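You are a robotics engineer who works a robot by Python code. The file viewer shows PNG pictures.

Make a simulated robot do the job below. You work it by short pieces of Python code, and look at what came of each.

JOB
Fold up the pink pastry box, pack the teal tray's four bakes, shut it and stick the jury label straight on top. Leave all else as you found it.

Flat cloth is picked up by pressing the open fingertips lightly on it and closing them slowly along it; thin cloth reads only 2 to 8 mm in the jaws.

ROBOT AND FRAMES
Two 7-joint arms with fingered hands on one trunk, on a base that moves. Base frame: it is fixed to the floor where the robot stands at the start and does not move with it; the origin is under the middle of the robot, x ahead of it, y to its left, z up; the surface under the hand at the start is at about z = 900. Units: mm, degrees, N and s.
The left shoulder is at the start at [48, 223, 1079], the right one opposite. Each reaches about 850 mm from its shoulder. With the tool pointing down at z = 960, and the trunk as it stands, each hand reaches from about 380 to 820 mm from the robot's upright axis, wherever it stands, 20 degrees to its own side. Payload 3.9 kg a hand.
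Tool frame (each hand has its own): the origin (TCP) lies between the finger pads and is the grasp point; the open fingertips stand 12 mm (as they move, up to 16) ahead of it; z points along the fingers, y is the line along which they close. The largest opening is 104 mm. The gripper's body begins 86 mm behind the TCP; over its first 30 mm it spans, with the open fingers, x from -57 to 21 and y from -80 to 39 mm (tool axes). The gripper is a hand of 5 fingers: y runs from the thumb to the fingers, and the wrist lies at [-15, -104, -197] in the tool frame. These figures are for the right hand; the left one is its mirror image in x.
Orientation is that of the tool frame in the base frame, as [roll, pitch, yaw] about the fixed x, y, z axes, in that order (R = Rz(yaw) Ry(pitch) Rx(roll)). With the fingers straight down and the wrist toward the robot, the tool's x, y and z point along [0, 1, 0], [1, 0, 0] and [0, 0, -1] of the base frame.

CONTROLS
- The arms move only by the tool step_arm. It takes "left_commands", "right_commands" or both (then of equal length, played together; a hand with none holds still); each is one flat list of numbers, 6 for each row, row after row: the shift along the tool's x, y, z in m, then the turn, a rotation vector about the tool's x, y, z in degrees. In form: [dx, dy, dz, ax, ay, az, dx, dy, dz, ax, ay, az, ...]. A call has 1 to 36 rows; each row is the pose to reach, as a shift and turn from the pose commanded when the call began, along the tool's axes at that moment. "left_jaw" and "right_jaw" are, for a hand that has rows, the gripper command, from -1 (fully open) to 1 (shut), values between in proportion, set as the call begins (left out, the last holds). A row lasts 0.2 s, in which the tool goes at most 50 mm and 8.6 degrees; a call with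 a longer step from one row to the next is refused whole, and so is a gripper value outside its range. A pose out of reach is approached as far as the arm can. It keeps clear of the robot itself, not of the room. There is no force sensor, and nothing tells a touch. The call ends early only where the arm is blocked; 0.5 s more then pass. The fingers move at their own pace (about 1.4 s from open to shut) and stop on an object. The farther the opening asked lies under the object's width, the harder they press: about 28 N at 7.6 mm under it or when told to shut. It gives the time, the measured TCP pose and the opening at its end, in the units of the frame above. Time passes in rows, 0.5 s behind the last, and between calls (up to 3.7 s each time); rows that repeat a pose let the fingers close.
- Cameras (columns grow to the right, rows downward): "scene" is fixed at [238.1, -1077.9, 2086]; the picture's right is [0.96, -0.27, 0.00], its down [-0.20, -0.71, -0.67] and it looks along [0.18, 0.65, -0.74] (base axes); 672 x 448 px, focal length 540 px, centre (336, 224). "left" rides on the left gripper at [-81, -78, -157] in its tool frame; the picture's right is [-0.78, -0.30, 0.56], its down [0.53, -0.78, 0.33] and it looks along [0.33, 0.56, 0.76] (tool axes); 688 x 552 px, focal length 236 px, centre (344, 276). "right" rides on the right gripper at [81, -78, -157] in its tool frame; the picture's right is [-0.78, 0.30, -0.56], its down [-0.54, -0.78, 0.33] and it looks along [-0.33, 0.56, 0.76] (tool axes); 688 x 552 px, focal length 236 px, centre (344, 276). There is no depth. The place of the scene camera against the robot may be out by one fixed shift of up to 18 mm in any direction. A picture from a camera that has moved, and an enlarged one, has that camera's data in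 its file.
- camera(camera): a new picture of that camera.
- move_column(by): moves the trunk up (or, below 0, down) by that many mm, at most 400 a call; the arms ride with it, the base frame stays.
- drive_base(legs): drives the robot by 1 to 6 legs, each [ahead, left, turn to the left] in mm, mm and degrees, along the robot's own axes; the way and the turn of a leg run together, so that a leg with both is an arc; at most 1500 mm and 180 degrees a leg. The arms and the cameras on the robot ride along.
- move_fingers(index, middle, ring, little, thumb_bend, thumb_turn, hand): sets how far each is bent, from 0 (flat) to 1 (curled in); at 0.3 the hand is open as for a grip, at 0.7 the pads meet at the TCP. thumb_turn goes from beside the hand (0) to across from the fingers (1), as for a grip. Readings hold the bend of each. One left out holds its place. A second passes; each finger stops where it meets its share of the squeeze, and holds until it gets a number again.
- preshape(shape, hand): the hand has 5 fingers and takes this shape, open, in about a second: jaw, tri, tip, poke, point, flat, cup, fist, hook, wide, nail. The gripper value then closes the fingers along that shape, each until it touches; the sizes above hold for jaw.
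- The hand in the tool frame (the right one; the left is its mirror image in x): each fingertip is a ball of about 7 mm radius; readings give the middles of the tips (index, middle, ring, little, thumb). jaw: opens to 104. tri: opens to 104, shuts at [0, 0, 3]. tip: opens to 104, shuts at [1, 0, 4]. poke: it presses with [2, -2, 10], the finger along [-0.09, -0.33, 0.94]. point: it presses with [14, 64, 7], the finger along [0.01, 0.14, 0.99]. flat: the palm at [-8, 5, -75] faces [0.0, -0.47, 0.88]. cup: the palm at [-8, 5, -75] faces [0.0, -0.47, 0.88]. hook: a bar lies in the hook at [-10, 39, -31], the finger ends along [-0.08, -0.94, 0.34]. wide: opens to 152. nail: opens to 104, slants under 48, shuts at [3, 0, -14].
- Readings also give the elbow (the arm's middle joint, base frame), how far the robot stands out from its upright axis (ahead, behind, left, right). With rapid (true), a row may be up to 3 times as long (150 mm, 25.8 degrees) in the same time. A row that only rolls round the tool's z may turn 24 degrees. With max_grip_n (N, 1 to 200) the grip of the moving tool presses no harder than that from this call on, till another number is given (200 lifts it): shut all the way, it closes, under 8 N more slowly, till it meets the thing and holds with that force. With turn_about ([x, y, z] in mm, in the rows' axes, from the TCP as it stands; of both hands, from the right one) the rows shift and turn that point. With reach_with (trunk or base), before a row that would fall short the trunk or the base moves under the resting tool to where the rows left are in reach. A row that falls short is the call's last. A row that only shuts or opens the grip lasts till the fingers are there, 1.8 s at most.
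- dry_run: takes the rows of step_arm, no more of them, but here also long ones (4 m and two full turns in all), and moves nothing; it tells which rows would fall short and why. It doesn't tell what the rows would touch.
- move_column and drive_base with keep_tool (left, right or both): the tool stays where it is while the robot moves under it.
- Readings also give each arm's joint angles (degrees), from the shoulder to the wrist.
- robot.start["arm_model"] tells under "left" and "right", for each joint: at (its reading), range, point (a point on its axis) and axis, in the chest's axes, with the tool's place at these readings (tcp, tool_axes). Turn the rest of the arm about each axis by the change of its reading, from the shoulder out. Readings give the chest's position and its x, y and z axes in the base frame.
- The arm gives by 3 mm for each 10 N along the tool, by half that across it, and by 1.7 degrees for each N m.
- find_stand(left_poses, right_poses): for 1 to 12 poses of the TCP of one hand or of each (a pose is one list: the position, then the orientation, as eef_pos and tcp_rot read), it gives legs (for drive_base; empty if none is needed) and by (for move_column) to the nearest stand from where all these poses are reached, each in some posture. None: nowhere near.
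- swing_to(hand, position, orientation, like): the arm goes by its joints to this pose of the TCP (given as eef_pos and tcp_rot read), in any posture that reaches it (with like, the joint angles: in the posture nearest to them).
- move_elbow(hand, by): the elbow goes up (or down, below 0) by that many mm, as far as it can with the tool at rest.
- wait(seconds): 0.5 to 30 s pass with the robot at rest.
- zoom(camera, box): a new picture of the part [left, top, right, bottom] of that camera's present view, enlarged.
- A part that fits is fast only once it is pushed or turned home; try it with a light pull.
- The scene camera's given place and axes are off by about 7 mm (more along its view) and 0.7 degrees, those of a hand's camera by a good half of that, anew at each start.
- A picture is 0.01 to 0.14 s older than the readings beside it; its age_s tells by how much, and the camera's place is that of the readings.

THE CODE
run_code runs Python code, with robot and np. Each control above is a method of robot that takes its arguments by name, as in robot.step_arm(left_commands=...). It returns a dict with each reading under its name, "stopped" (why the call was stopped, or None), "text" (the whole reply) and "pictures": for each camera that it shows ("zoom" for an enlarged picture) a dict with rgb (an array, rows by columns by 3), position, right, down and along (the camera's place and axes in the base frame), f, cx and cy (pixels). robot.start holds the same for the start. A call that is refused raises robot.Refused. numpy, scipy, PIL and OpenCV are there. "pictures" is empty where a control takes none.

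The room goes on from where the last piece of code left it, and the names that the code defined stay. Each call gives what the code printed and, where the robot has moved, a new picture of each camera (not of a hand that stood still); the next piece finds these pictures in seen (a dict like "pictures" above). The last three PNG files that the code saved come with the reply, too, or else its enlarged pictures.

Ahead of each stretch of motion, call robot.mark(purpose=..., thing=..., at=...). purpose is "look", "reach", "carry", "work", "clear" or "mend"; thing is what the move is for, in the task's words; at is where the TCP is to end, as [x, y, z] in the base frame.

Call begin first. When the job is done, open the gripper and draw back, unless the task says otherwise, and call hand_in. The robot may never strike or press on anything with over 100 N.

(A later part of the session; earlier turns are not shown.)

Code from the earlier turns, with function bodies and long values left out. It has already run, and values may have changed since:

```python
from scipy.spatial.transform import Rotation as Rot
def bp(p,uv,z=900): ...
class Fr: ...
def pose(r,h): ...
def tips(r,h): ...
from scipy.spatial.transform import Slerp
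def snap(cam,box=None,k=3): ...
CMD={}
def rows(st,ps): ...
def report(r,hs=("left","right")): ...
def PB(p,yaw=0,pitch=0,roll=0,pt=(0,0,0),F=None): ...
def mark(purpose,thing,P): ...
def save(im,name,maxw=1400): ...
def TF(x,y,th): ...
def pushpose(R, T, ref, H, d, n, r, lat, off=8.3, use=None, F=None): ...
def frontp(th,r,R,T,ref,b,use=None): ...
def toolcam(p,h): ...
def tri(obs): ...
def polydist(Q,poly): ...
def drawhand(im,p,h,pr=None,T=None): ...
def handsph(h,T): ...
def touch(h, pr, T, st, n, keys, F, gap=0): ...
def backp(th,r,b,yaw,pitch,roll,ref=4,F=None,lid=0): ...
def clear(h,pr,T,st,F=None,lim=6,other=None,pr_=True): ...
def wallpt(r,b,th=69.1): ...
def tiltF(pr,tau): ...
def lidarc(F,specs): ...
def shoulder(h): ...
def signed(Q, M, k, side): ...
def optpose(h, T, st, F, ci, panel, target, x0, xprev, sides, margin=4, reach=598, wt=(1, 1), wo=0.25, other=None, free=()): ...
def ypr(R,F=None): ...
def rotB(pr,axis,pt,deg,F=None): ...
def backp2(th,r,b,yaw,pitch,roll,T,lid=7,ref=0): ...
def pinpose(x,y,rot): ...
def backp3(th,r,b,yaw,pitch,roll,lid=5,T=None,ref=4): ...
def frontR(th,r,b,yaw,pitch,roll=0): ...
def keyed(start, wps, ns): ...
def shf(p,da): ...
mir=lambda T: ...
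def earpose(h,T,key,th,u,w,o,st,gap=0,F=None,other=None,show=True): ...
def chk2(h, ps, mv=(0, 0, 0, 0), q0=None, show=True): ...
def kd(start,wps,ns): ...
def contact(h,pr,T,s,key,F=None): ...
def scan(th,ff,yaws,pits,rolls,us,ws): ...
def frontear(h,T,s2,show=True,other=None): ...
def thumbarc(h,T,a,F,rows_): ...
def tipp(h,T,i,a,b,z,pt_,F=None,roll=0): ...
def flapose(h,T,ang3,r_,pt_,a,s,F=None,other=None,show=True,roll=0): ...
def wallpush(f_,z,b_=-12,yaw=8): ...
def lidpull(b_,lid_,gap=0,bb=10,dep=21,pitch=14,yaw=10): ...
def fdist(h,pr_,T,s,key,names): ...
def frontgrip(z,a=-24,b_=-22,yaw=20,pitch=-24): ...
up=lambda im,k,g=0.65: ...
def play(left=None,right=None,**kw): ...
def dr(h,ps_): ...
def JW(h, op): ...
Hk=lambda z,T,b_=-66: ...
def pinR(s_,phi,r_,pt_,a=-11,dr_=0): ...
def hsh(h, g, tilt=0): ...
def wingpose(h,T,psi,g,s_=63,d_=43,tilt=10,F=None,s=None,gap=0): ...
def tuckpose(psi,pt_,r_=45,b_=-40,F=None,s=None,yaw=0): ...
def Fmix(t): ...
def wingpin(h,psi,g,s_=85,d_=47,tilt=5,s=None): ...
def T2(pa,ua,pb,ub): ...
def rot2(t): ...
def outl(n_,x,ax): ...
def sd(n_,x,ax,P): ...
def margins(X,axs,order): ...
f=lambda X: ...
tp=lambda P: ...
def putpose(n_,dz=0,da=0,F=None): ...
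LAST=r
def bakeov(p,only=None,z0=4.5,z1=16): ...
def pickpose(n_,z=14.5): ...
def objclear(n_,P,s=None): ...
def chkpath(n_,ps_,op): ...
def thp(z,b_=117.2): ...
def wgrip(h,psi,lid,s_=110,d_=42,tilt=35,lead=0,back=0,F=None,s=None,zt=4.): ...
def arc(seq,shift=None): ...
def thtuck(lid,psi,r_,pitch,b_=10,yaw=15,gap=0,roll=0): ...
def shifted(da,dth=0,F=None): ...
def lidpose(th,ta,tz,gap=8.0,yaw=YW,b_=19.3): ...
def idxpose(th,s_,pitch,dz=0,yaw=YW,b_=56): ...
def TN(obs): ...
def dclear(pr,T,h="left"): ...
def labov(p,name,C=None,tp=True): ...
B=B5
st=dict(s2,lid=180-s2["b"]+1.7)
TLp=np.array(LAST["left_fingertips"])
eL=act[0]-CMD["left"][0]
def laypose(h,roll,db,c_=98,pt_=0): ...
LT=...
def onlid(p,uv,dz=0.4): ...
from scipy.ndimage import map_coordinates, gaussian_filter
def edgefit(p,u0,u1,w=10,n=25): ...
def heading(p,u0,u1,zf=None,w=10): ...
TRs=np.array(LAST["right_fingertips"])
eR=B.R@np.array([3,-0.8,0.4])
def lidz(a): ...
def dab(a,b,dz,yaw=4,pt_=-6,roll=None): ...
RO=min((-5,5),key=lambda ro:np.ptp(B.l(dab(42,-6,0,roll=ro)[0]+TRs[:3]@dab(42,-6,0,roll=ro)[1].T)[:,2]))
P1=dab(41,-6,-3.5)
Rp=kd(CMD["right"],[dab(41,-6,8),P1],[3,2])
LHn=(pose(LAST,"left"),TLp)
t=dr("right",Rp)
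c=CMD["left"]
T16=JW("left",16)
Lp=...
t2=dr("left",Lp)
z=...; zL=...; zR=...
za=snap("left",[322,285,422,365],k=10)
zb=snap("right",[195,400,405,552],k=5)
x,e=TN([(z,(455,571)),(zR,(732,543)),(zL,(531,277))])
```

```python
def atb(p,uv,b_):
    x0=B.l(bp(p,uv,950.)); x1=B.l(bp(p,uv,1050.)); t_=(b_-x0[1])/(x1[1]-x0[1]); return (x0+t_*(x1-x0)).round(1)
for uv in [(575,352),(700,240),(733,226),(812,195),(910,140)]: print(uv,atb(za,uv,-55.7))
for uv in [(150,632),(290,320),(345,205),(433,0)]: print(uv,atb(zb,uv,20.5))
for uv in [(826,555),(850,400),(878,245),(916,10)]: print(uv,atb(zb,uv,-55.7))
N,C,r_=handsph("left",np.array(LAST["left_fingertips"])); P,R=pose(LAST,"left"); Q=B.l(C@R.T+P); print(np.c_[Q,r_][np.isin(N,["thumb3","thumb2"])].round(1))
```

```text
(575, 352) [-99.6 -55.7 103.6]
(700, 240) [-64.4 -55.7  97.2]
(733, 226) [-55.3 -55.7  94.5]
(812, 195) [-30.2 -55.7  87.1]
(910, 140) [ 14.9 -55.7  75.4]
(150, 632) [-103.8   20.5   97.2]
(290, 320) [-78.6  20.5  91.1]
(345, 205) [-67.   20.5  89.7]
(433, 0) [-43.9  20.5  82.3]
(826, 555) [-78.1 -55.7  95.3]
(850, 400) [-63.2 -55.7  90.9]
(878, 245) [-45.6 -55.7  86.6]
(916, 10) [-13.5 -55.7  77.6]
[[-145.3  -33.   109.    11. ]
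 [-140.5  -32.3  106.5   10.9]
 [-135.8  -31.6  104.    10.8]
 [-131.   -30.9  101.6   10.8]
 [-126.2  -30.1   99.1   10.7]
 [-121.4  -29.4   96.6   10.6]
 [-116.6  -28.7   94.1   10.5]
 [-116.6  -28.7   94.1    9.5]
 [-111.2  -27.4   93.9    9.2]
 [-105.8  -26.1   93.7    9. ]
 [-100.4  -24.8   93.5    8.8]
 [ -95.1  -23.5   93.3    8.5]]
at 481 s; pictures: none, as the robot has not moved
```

```python
TL17=np.array(LAST["left_fingertips"]); c=CMD["left"]; cr=CMD["right"]
o=B.w([-2.5,0,0]); B=Fr(o[0],o[1],B.th)
PRh=PB([6,-88,125],85,20); sl=Slerp([0,1],Rot.from_matrix([cr[1],PRh[1]]))
Rp=kd(cr,[(cr[0]+[0,0,26],cr[1]),(B.w([28,-45,135]),sl(0.5).as_matrix()),PRh],[2,6,6])
PLf=(c[0]+B.R@np.array([46,2.0,-5.5]),c[1]); Lp=[c]*3+kd(c,[PLf],[len(Rp)-3])
bad=[(i,o[:2]) for i,(a,b) in enumerate(zip(Lp,Rp)) for o in [clear("right",b,TRs,st,lim=8,other=(a,TL17),pr_=False)] if o]; print(bad)
clear("left",(PLf[0]+eL,PLf[1]),TL17,st,lim=15)
t=robot.dry_run(left_commands=rows(c,Lp),right_commands=rows(cr,Rp))["text"]; print(t[:100]); print(len(Lp),len(Rp),chk2("right",Rp[::2],show=False))
if t.startswith("every") and not [b for b in bad[1:] if b[1][0][0]<12]:
    mark("mend","the jury label",PLf[0])
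    r=play(left=Lp,right=Rp)
    LT=B.w([[-57.15,18,71],[-57.15,-58,71],[57.15,-58,74.5],[57.15,18,74.5]])
    zL=snap("left",[280,230,520,440],k=4); save(up(zL["rgb"],1,0.7),"l.png"); z=snap("scene",[225,195,305,275],k=11); labov(z,"z.png",LT,tp=False); zR=snap("right",[130,150,400,420],k=4); labov(zR,"r.png",LT,tp=False)
```

```text
[]
   thumb2/lid- 8; thumb2/tuck+ 9; thumb2/f+ 10
every row is in reach
left fingertips at the last pose, as now bent (base frame): [[279.0, -104.0, 1
14 14 [35, 38, 41, 39, 39, 41, 45]
t 485.3 stopped None
left B: [-38.2 -20.8 103. ] err [1.5 0.7 1.7] rot err [-0.1 -0.   0.1] w 18.6 bend [0.64, 0.64, 0.64, 0.64, 0.62, 1.0] q [ 30   8 -66 120 -48 -78  56]
right B: [  7.  -88.1 124.1] err [ 1.  -0.1 -0.9] rot err [ 0.5  0.2 -0. ] w 11.2 bend [0.67, 0.67, 0.67, 0.67, 0.66, 1.0] q [ 69  51 -60  97 112 -57 -41]
at 485 s; pictures: scene, right, left, l.png, z.png, r.png
```

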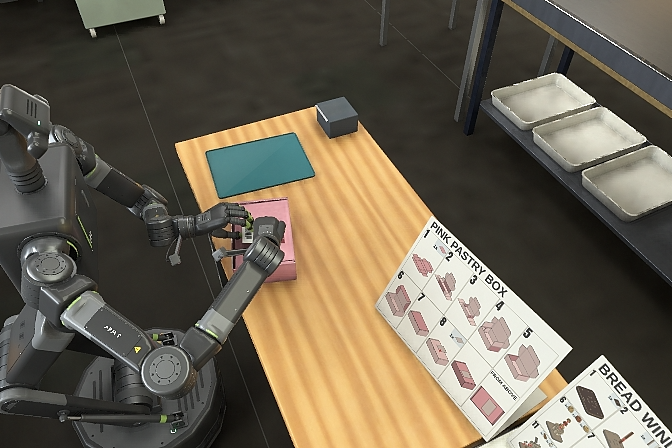

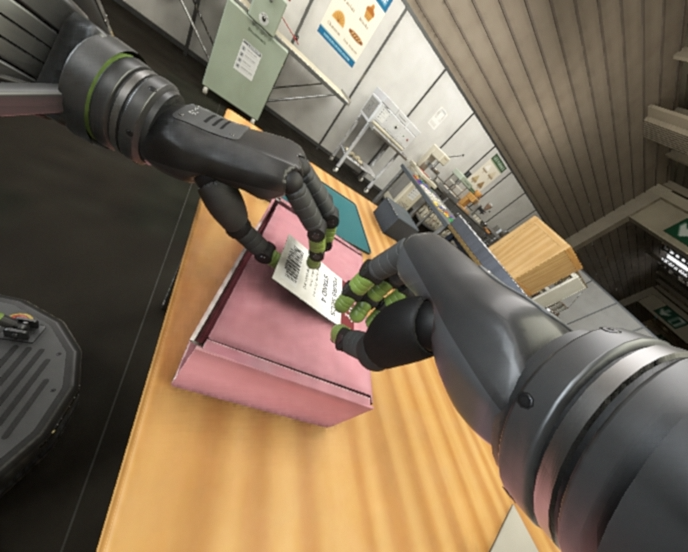

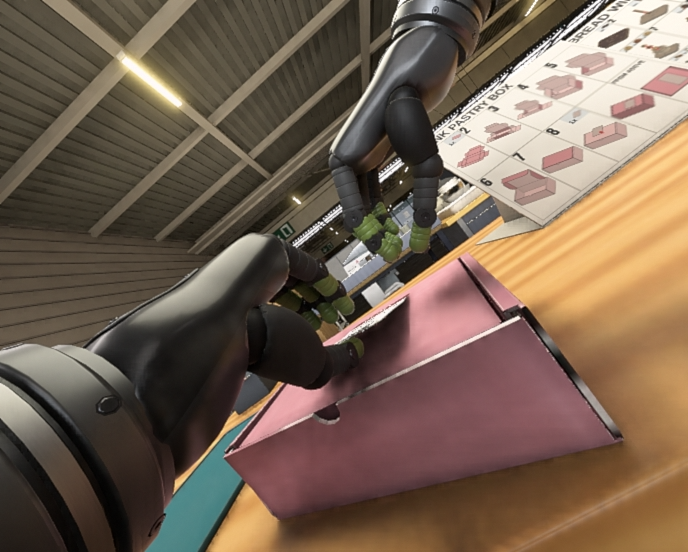

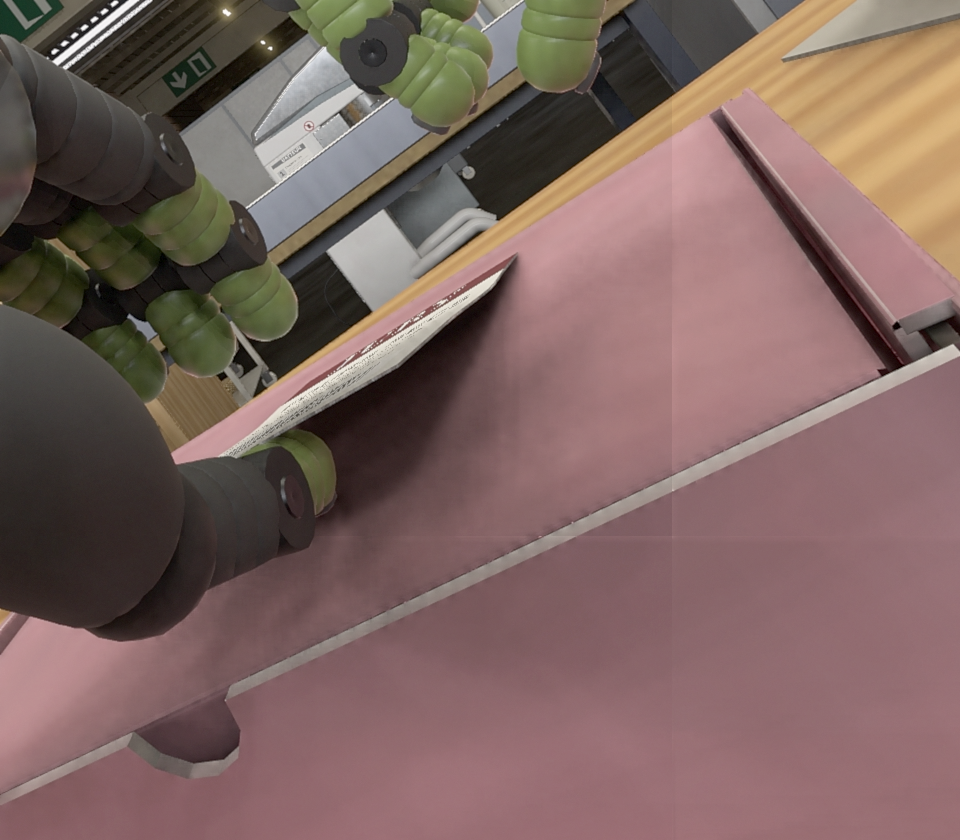

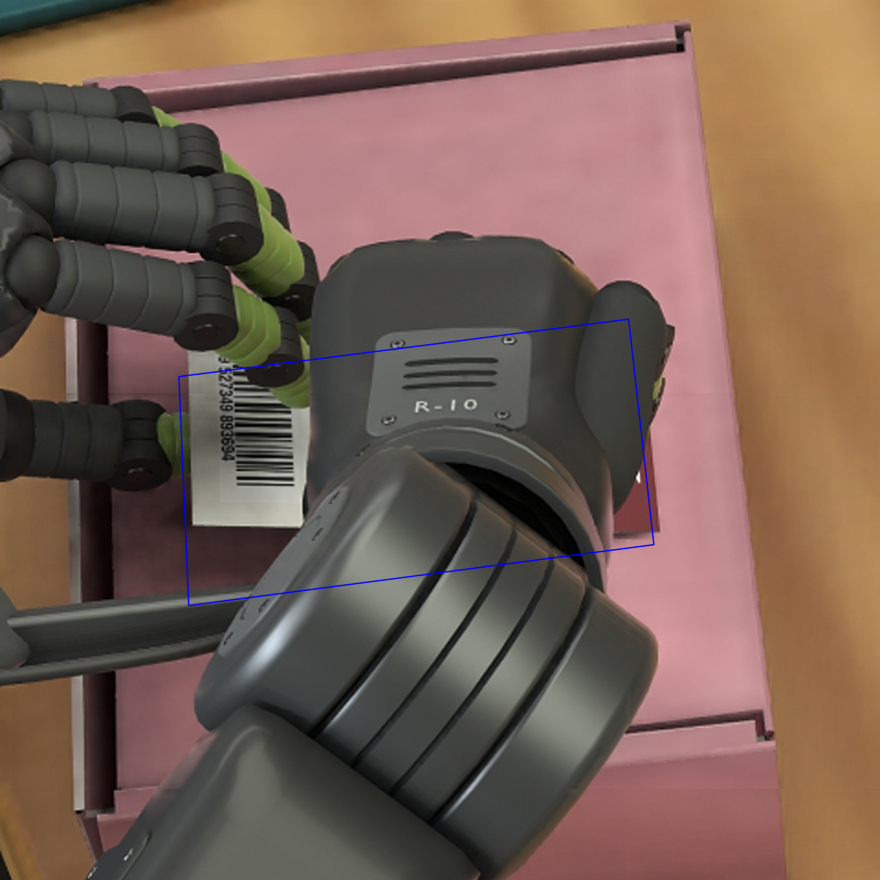

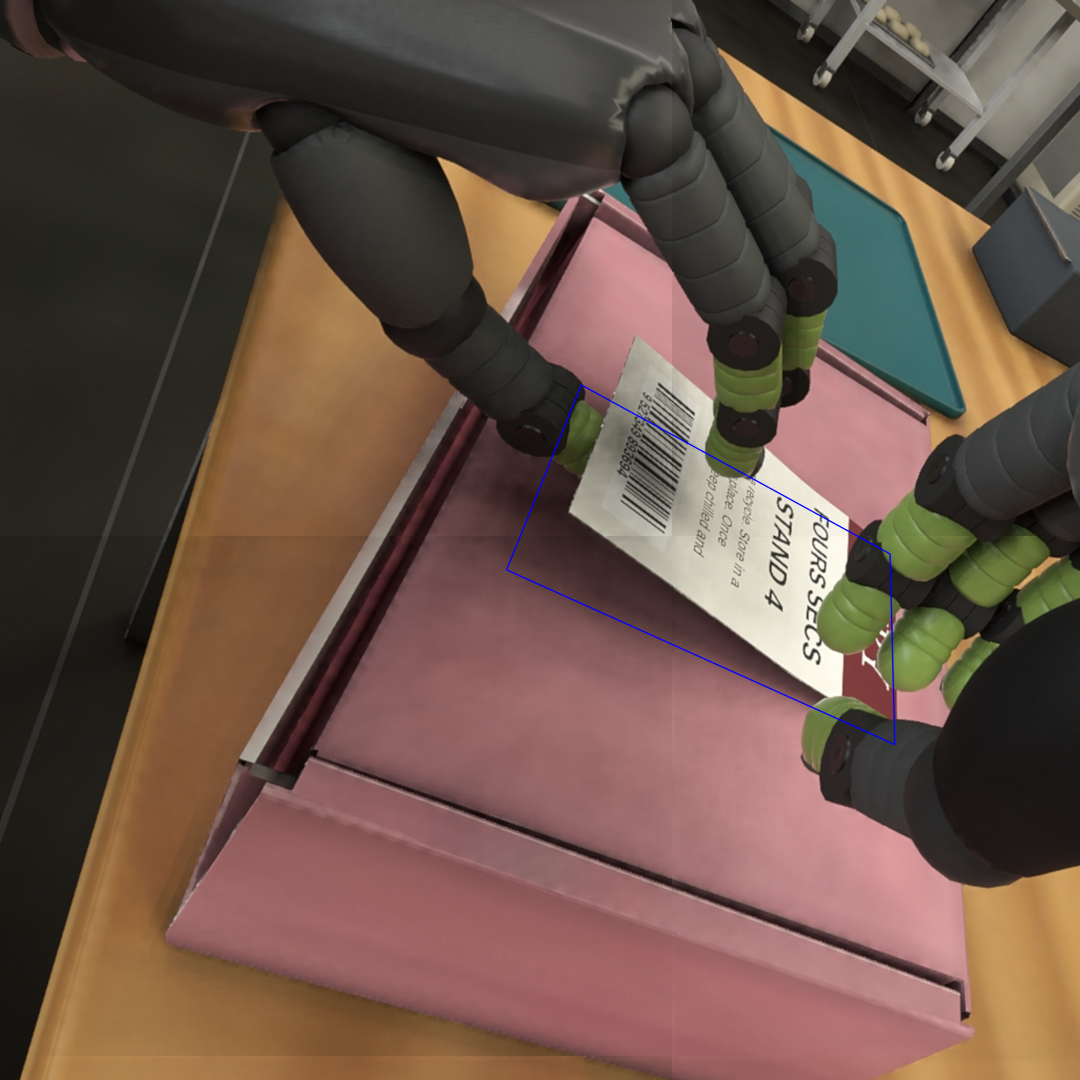

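```python
x1,e=TN([(z,(659,531)),(zR,(895,718)),(zL,(518,254))]); print("FR",B.l(x1).round(1),e)
x2,e=TN([(z,(193,526)),(zR,(570,512))]); print("NR",B.l(x2).round(1),e)
d=B.l(x1)-B.l(x2); print("heading",np.degrees(np.arctan2(d[1],d[0])),np.linalg.norm(d))
print("near edge",heading(z,(189,355),(193,518),zf=B.l(x2)[2],w=5),heading(zR,(632,348),(574,502),zf=B.l(x2)[2],w=5))
print("band",heading(zR,(843,655),(843,690),zf=77,w=6),"lid back",heading(z,(692,70),(762,700)),"wall",heading(zR,(330,765),(940,988),zf=76,w=4),heading(zR,(300,800),(940,1018),zf=75,w=5))
print(B.l(tips(LAST,"left")).round(1))
```

```text
FR [ 57.3 -53.8  76. ] [-1.6 -0.8  0.9  3.2 -1.8  0.9]
NR [-53.  -51.5  91.6] [ 0.4  0.8  0.1 -0.9]
heading -1.177319512185572 111.36632686279123
near edge (np.float64(-0.76), array([-53.1, -21. ]), np.float64(0.04), np.float64(54.0)) (np.float64(-0.96), array([-52.7, -18.1]), np.float64(0.13), np.float64(67.0))
band (np.float64(-0.74), array([ 36.4, -44.7]), np.float64(0.03), np.float64(12.0)) lid back (np.float64(-0.28), array([81.1, -6.5]), np.float64(0.13), np.float64(215.0)) wall (np.float64(-0.32), array([  -9.2, -119.6]), np.float64(0.04), np.float64(142.0)) (np.float64(-0.29), array([ -10.6, -127.3]), np.float64(0.12), np.float64(143.0))
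[[-25.7 -26.5 112.7]
 [-26.7  -9.5 112.6]
 [-30.    6.3 116.6]
 [-39.5  20.9 126.7]
 [-47.1 -20.8  85.8]]
at 485 s; pictures: none, as the robot has not moved
```

```python
mark("reach","the jury label",CMD["right"][0])
r=robot.move_fingers(index=0.24,middle=0.24,ring=0.24,little=0.24,thumb_bend=0.15,thumb_turn=0.1,hand="right"); LAST=r; report(r)
TF=np.array(r["right_fingertips"]); print(TF); print(B.l(tips(r,"right")).round(1))
zL=snap("left",[280,130,540,400],k=4); save(up(zL["rgb"],1,0.7),"l.png")
```

```text
t 486.7 stopped None
left B: [-38.1 -20.8 102.9] err [1.6 0.7 1.6] rot err [-0.1 -0.   0.1] w 17.6 bend [0.64, 0.64, 0.64, 0.64, 0.63, 1.0] q [ 31   8 -66 120 -48 -78  56]
right B: [  7.1 -87.9 124.1] err [ 1.1  0.1 -0.9] rot err [ 0.5  0.2 -0. ] w 77.4 bend [0.5, 0.49, 0.5, 0.51, 0.36, 0.93] q [ 69  51 -60  97 112 -57 -41]
[[  4.7  31.9   6.2]
 [ -9.6  31.1   9.2]
 [-25.8  31.5   3.8]
 [-41.   34.  -12.6]
 [  9.7 -61.1   1.6]]
[[   5.3  -55.5  129.5]
 [  19.5  -56.5  126.3]
 [  35.5  -59.4  131.5]
 [  50.4  -64.1  147.7]
 [  -7.6 -143.5  101.2]]
at 487 s; pictures: scene, right, l.png
```

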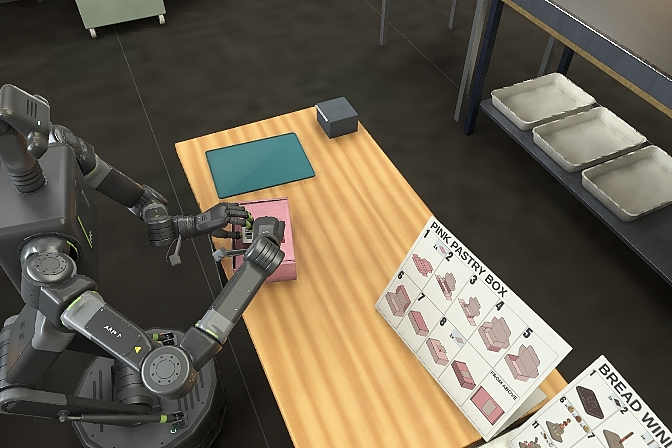

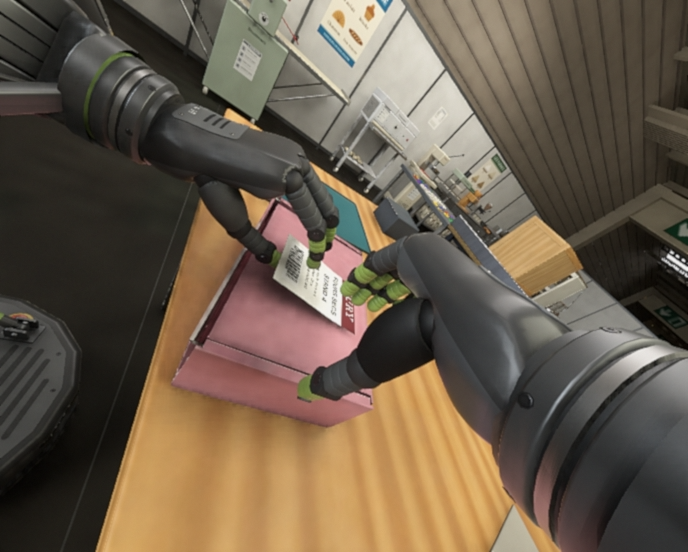

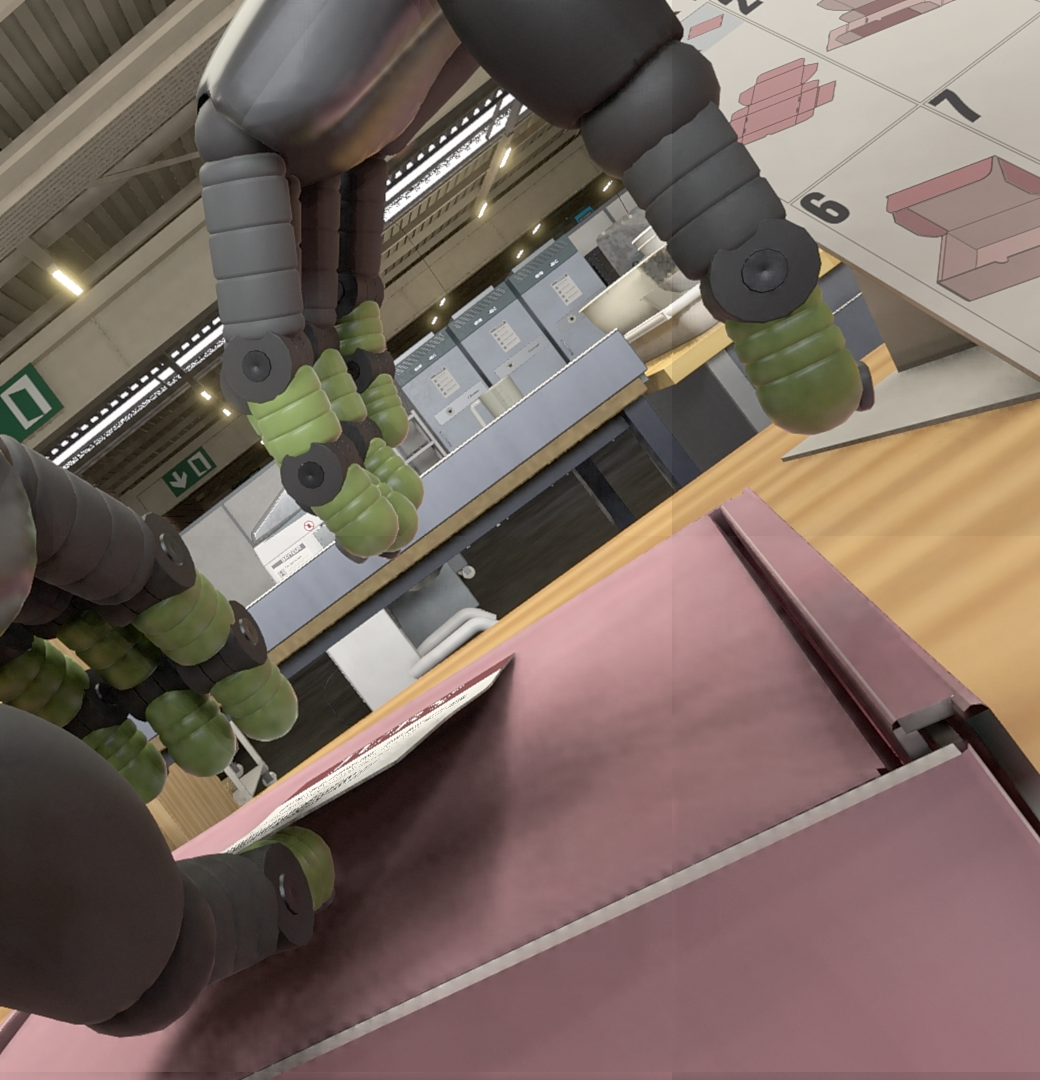

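```python
print([l for l in LAST["text"].split("\n") if not l.startswith(("left_","right_","chest","robot","stands","trunk"))])
r=robot.wait(seconds=1.5); LAST=r; report(r,("right",))
TF=np.array(r["right_fingertips"]); print(TF); print(B.l(tips(r,"right")).round(1))
```

```text
['t: 486.7']
t 488.2 stopped None
right B: [  7.1 -87.9 124. ] err [ 1.1  0.1 -1. ] rot err [ 0.5  0.2 -0. ] w 115.7 bend [0.33, 0.32, 0.3, 0.3, 0.25, 0.83] q [ 69  51 -60  97 112 -57 -41]
[[  5.8  58.5   2.3]
 [-11.4  56.4   7.2]
 [-27.7  58.9   1.2]
 [-44.1  57.6 -18.4]
 [ 23.5 -71.1  -3.8]]
[[   6.3  -32.   142.4]
 [  23.4  -33.7  137. ]
 [  39.6  -34.9  143.4]
 [  55.3  -44.4  161.3]
 [ -22.3 -153.5  102.7]]
at 488 s; pictures: scene, right
```

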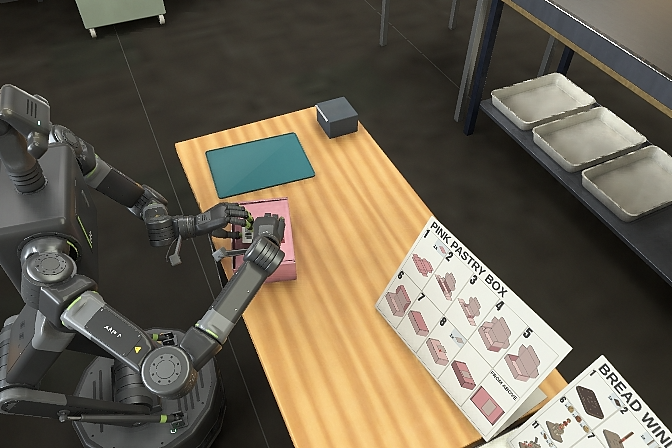

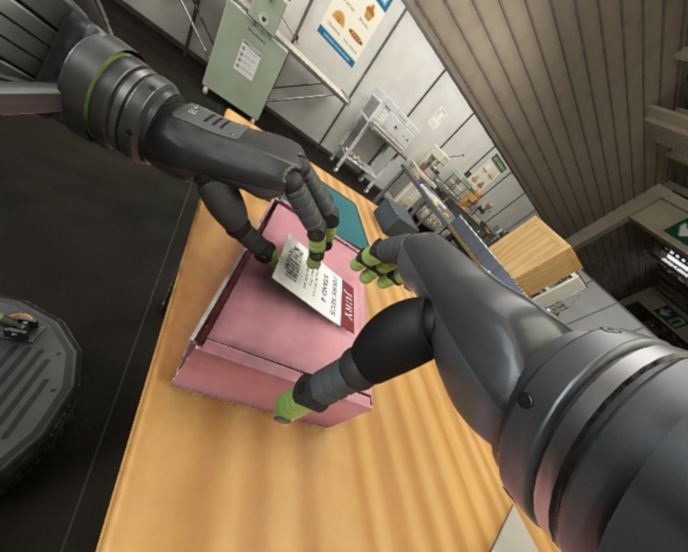

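```python
r=robot.preshape(shape="flat",hand="right"); LAST=r; report(r,("right",)); print(r["right_shape"])
TF=np.array(r["right_fingertips"]); print(TF); print(B.l(tips(r,"right")).round(1))
zL=snap("left",[260,70,560,400],k=3); save(up(zL["rgb"],1,0.7),"l.png")
```

```text
t 489.1 stopped None
right B: [  7.1 -87.9 124.1] err [ 1.1  0.1 -0.9] rot err [ 0.5  0.3 -0. ] w 96.1 bend [0.01, 0.05, 0.02, 0.06, 0.33, 0.15] q [ 69  51 -60  97 112 -57 -41]
flat
[[ 12.4  94.8 -24.7]
 [-11.1 100.1 -13.6]
 [-32.3  95.8 -21.4]
 [-52.8  73.4 -33.5]
 [ 43.7  55.3 -46.1]]
[[  2.1  -7.  180.5]
 [ 26.2  -0.2 171.8]
 [ 46.8  -8.8 177.5]
 [ 65.  -35.7 180.9]
 [-33.  -48.5 186.9]]
at 489 s; pictures: scene, right, l.png
```

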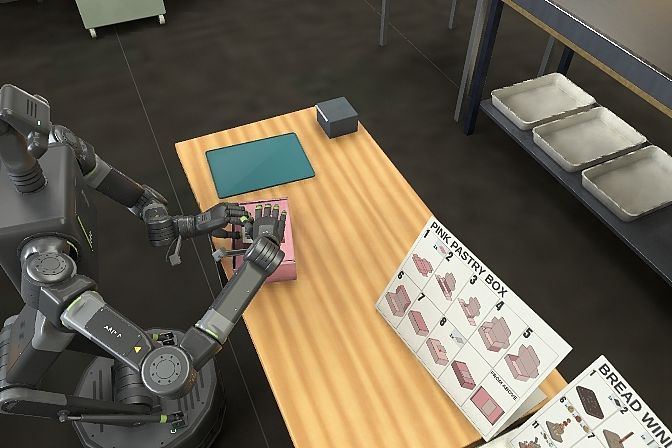

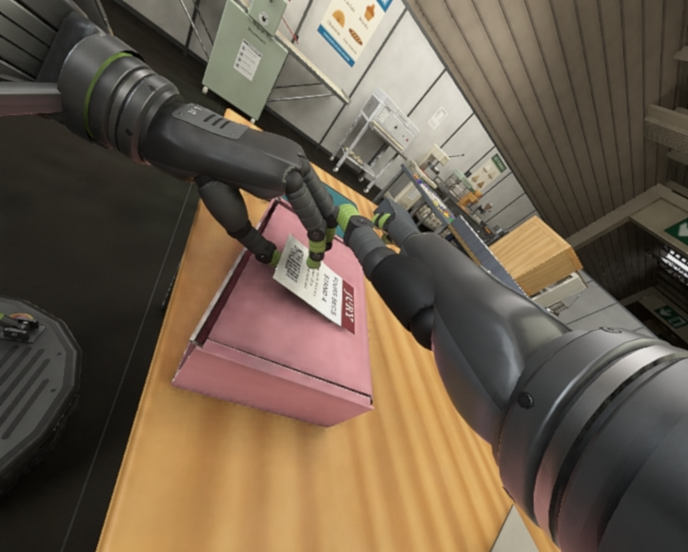

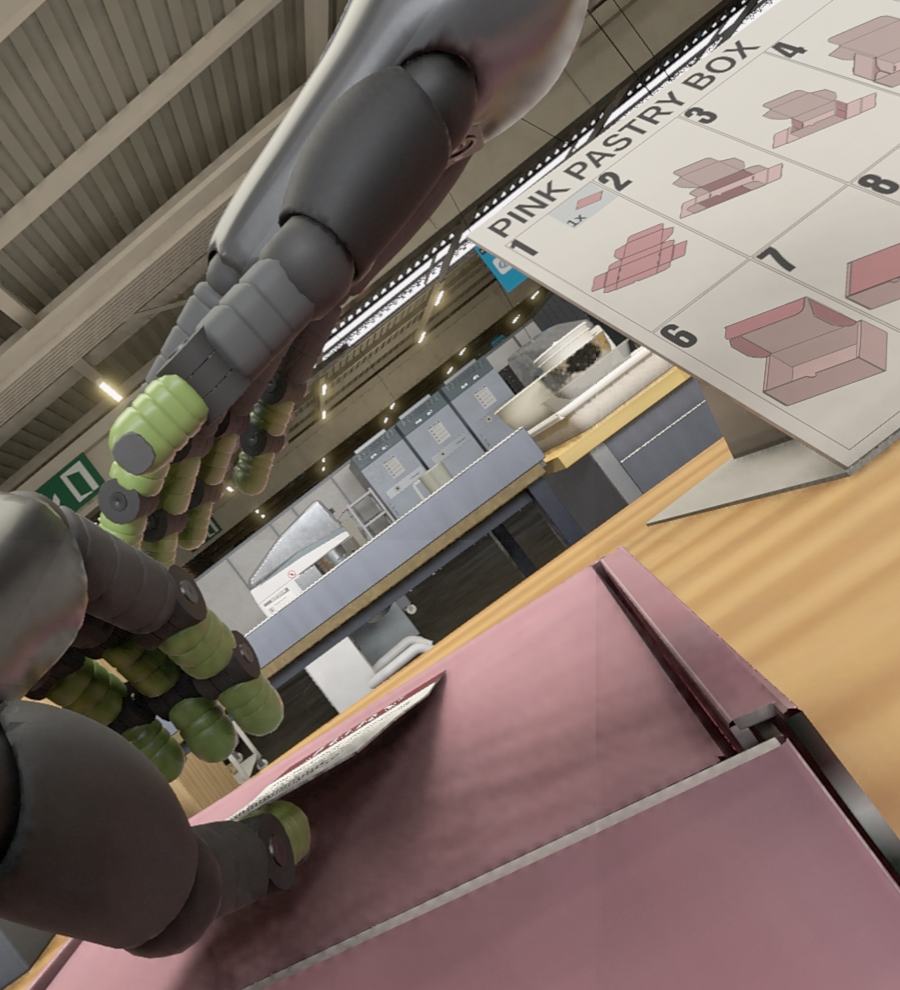

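```python
TL17=np.array(LAST["left_fingertips"]); LHn=(pose(LAST,"left"),TL17); eR=B.R@np.array([1.1,0,-0.7])
def flatp(a,b,dz,yaw=88,pt_=9,roll=0,T=None):
    T=TF if T is None else T
    P=PB([a,b,lidz(a)+8+dz],yaw,pt_,roll,pt=T[1]); return (P[0]-eR,P[1])
P=flatp(27,-12,22); print(B.l(P[0]+eR+TF@P[1].T).round(1))
for dz in (22,0):
    Pq=flatp(27,-12,dz); Pq=(Pq[0]+eR,Pq[1]); N,C,r_=handsph("left",TL17); WL=C@LHn[0][1].T+LHn[0][0]
    Wt=np.vstack([TF,TF[0]+np.array([0,-.88,-.47])*25,TF[0]+np.array([0,-.88,-.47])*50,TF[4]+np.array([-.2,-.85,-.47])*25,[81,-78,-157]])@Pq[1].T+Pq[0]
    print(dz,(np.linalg.norm(Wt[:,None]-WL[None],axis=2)-r_[None]).min(1).round()-9,B.l(Wt[-1]).round())
Rp=kd(CMD["right"],[P],[5]); t=dr("right",Rp); print(t,chk2("right",[P,flatp(27,-12,0)],show=False))
if t.startswith("every"):
    mark("reach","the jury label",P[0]); r=play(right=Rp)
    TF=np.array(r["right_fingertips"]); print(TF); print(B.l(tips(r,"right")).round(1))
    zL=snap("left",[280,190,520,420],k=4); save(up(zL["rgb"],1,0.7),"l.png")
```

```text
[[  3.3 -18.1 113.4]
 [ 27.  -12.  103.3]
 [ 48.  -18.2 110.3]
 [ 67.6 -42.9 118.8]
 [-29.5 -59.4 128.4]]
22 [ 14.  38.  58.  79.  14.  17.  31.  37. 156.] [ -72. -207.  217.]
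0 [ 21.  46.  62.  80.  18.  18.  32.  39. 147.] [ -72. -207.  195.]
every row is in reach [45, 46]
t 490.6 stopped None
left B: [-38.  -20.8 102.8] err [1.7 0.7 1.5] rot err [-0.1 -0.   0.1] w 17.1 bend [0.64, 0.64, 0.64, 0.64, 0.63, 1.0] q [ 30   8 -66 120 -48 -78  56]
right B: [  13.1 -108.1   75.9] err [1.7 0.2 1. ] rot err [ 0.4  0.2 -0.2] w 0.2 bend [0.0, 0.0, 0.0, 0.03, 0.7, 0.0] q [ 71  48 -65  93 107 -64 -43]
[[ 11.4  96.  -24.3]
 [-10.7 106.6 -18.8]
 [-33.2  97.8 -24.7]
 [-55.2  73.  -33.6]
 [ 40.7  57.1 -46.7]]
[[  5.3 -17.  115.6]
 [ 27.9  -6.5 111.8]
 [ 50.  -17.  116.1]
 [ 71.  -43.7 120.8]
 [-25.5 -57.9 131.4]]
at 491 s; pictures: scene, right, l.png
```

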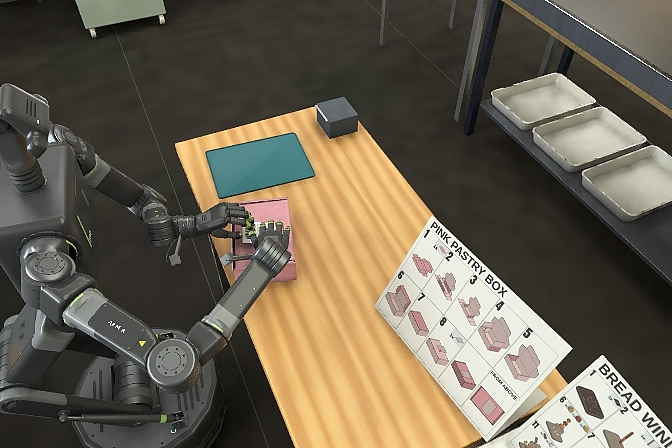

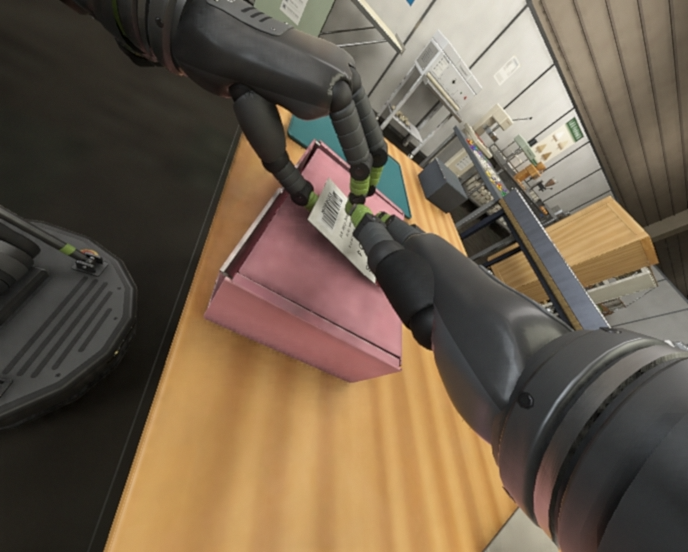

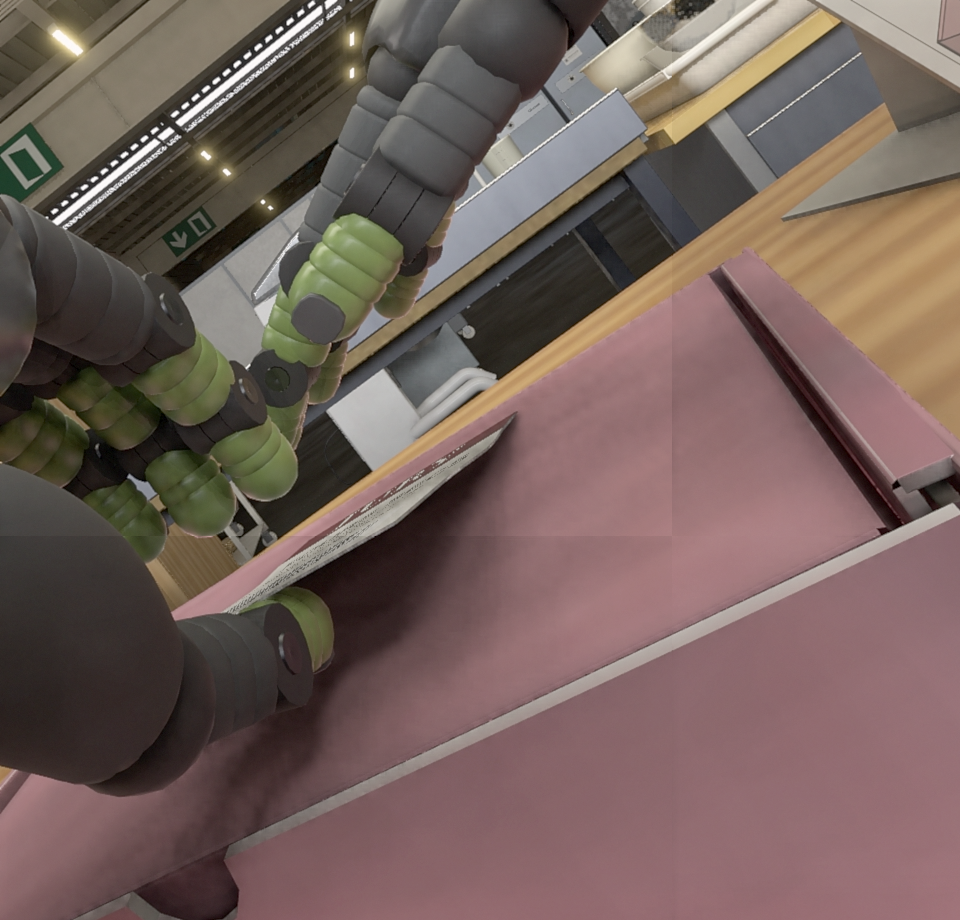

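```python
eR=B.R@np.array([1.6,0.2,0.5])
P0=flatp(25.5,-8,5,pt_=16); P1=flatp(25.5,-8,-10,pt_=15); print(B.l(P0[0]+eR+TF@P0[1].T).round(1))
Rp=kd(CMD["right"],[P0,P1],[3,3]); Rp+= [P1]*2; t=dr("right",Rp); print(t)
if t.startswith("every"):
    mark("work","the jury label",P1[0]); r=play(right=Rp)
    print(np.array(r["right_fingertips"])); print(B.l(tips(r,"right")).round(1))
    zL=snap("left",[290,240,490,400],k=5); save(up(zL["rgb"],1,0.7),"l.png"); z=snap("scene",[225,195,305,275],k=11); labov(z,"z.png",LT,tp=False); zR=snap("right",[250,140,420,330],k=5); labov(zR,"r.png",LT,tp=False)
```

```text
[[  3.  -18.9  88.6]
 [ 25.5  -8.   86.3]
 [ 47.6 -18.9  89.5]
 [ 68.7 -45.9  91.2]
 [-27.8 -61.4  99.4]]
every row is in reach
t 492.8 stopped None
left B: [-38.2 -20.7 102.7] err [1.6 0.8 1.4] rot err [-0.1 -0.   0.1] w 18.5 bend [0.64, 0.64, 0.64, 0.64, 0.62, 1.0] q [ 30   8 -66 120 -48 -78  56]
right B: [  11.9 -104.8   29.2] err [2.1 1.1 4.2] rot err [ 1.4 -0.1 -0.2] w 96.1 bend [0.0, 0.0, 0.0, 0.02, 0.7, 0.0] q [ 61  49 -62  91 111 -56 -54]
[[ 12.1  97.2 -26. ]
 [-10.6 106.8 -21.2]
 [-33.5  97.8 -25.6]
 [-53.8  73.8 -33.8]
 [ 40.7  57.1 -46.7]]
[[  3.1 -18.5  81.6]
 [ 26.2  -8.8  79.7]
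 [ 48.7 -19.6  81.4]
 [ 68.  -45.7  82.5]
 [-27.2 -61.7  90.1]]
at 493 s; pictures: scene, right, l.png, z.png, r.png
```

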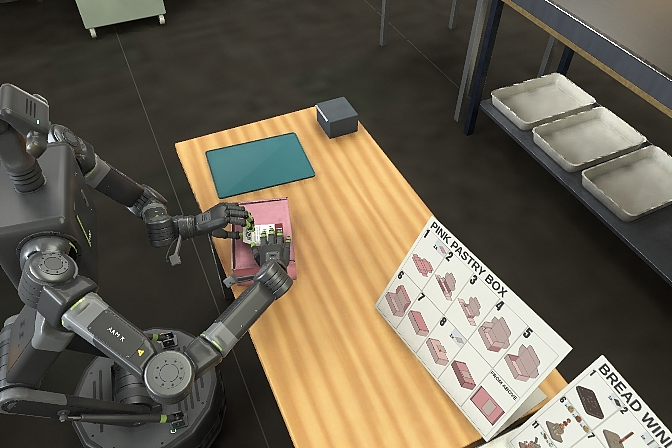

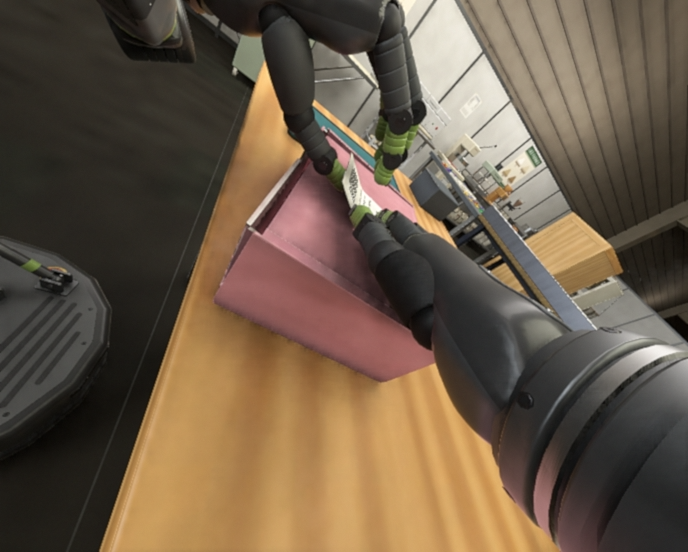

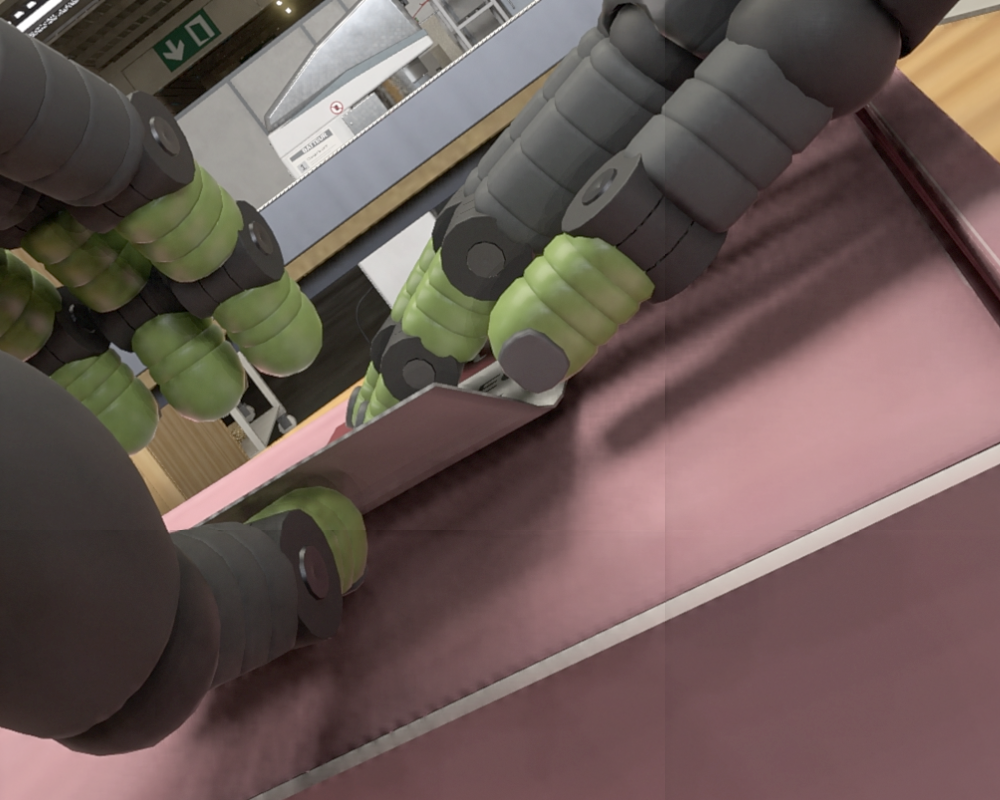

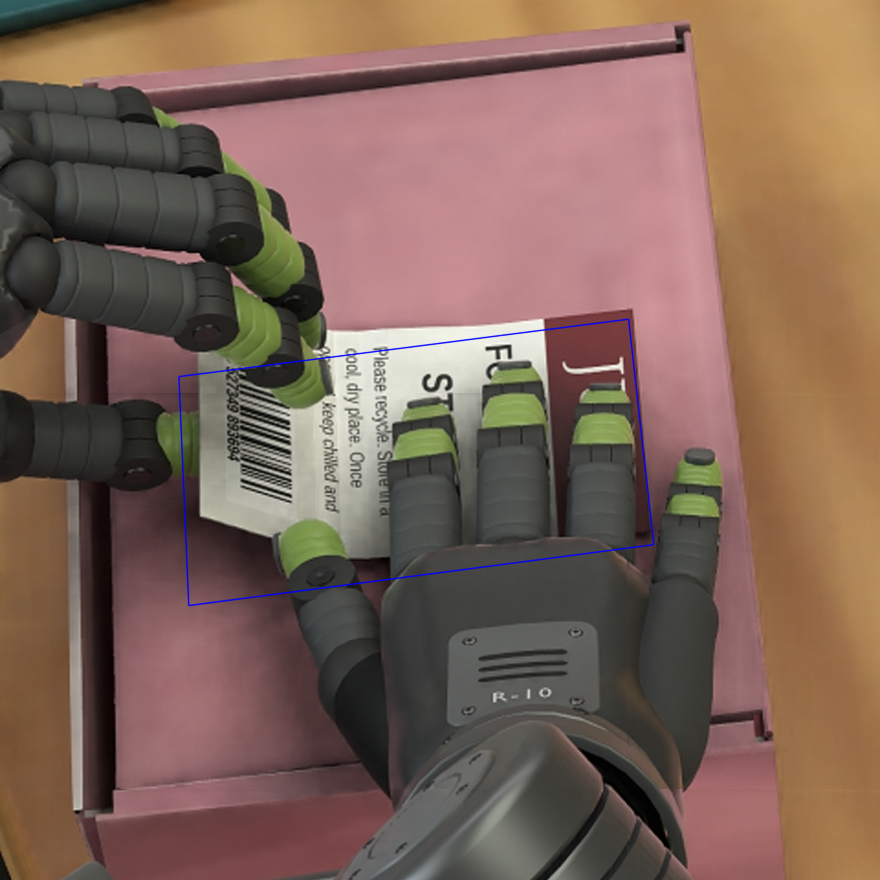

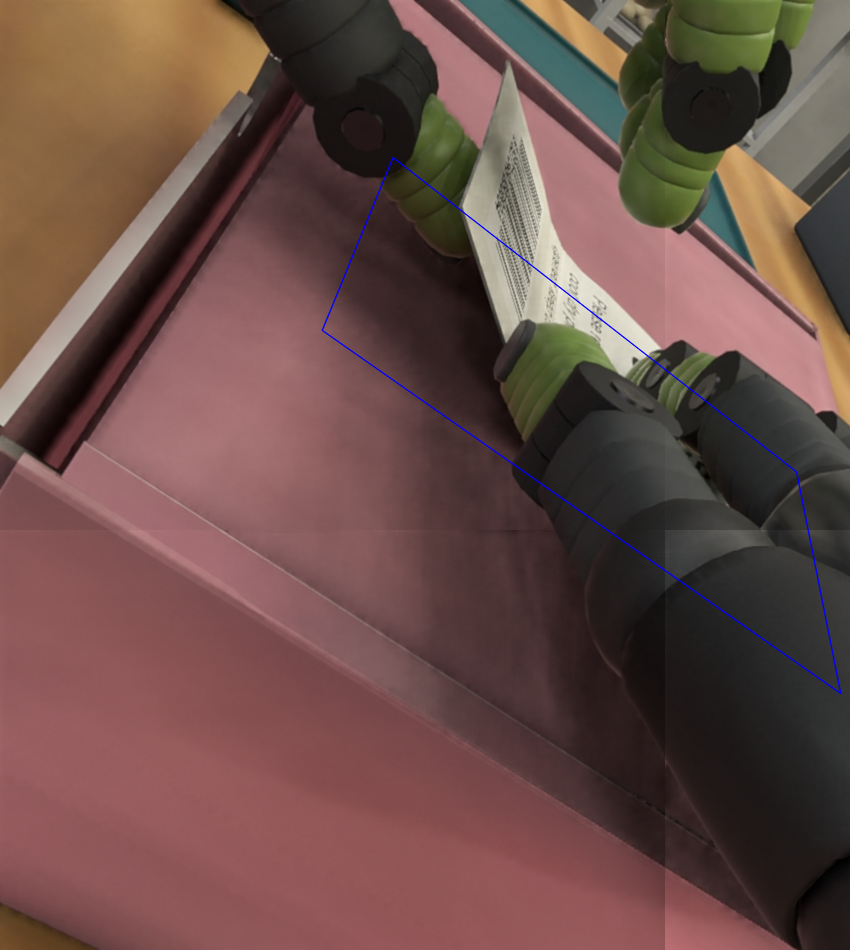

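```python
c=CMD["left"]; Lp=kd(c,[(c[0]+B.R@np.array([-15,0,0.]),c[1])],[4])
mark("clear","the jury label",Lp[-1][0]); r=play(left=Lp)
zL=snap("left",[290,240,490,400],k=5); save(up(zL["rgb"],1,0.7),"l.png"); z=snap("scene",[225,195,305,275],k=11); labov(z,"z.png",LT,tp=False); zR=snap("right",[250,140,420,330],k=5); labov(zR,"r.png",LT,tp=False)
```

```text
t 495.0 stopped None
left B: [-51.1 -20.6 102.3] err [3.7 0.9 1. ] rot err [-0.   0.1  0.1] w 17.2 bend [0.64, 0.64, 0.64, 0.64, 0.63, 1.0] q [ 29   8 -66 122 -50 -79  55]
right B: [  11.7 -104.8   29.3] err [1.9 1.  4.3] rot err [ 1.5 -0.2 -0.1] w 0.1 bend [0.0, 0.0, 0.0, 0.02, 0.7, 0.0] q [ 61  49 -62  91 111 -56 -54]
at 495 s; pictures: scene, right, left, l.png, z.png, r.png
```

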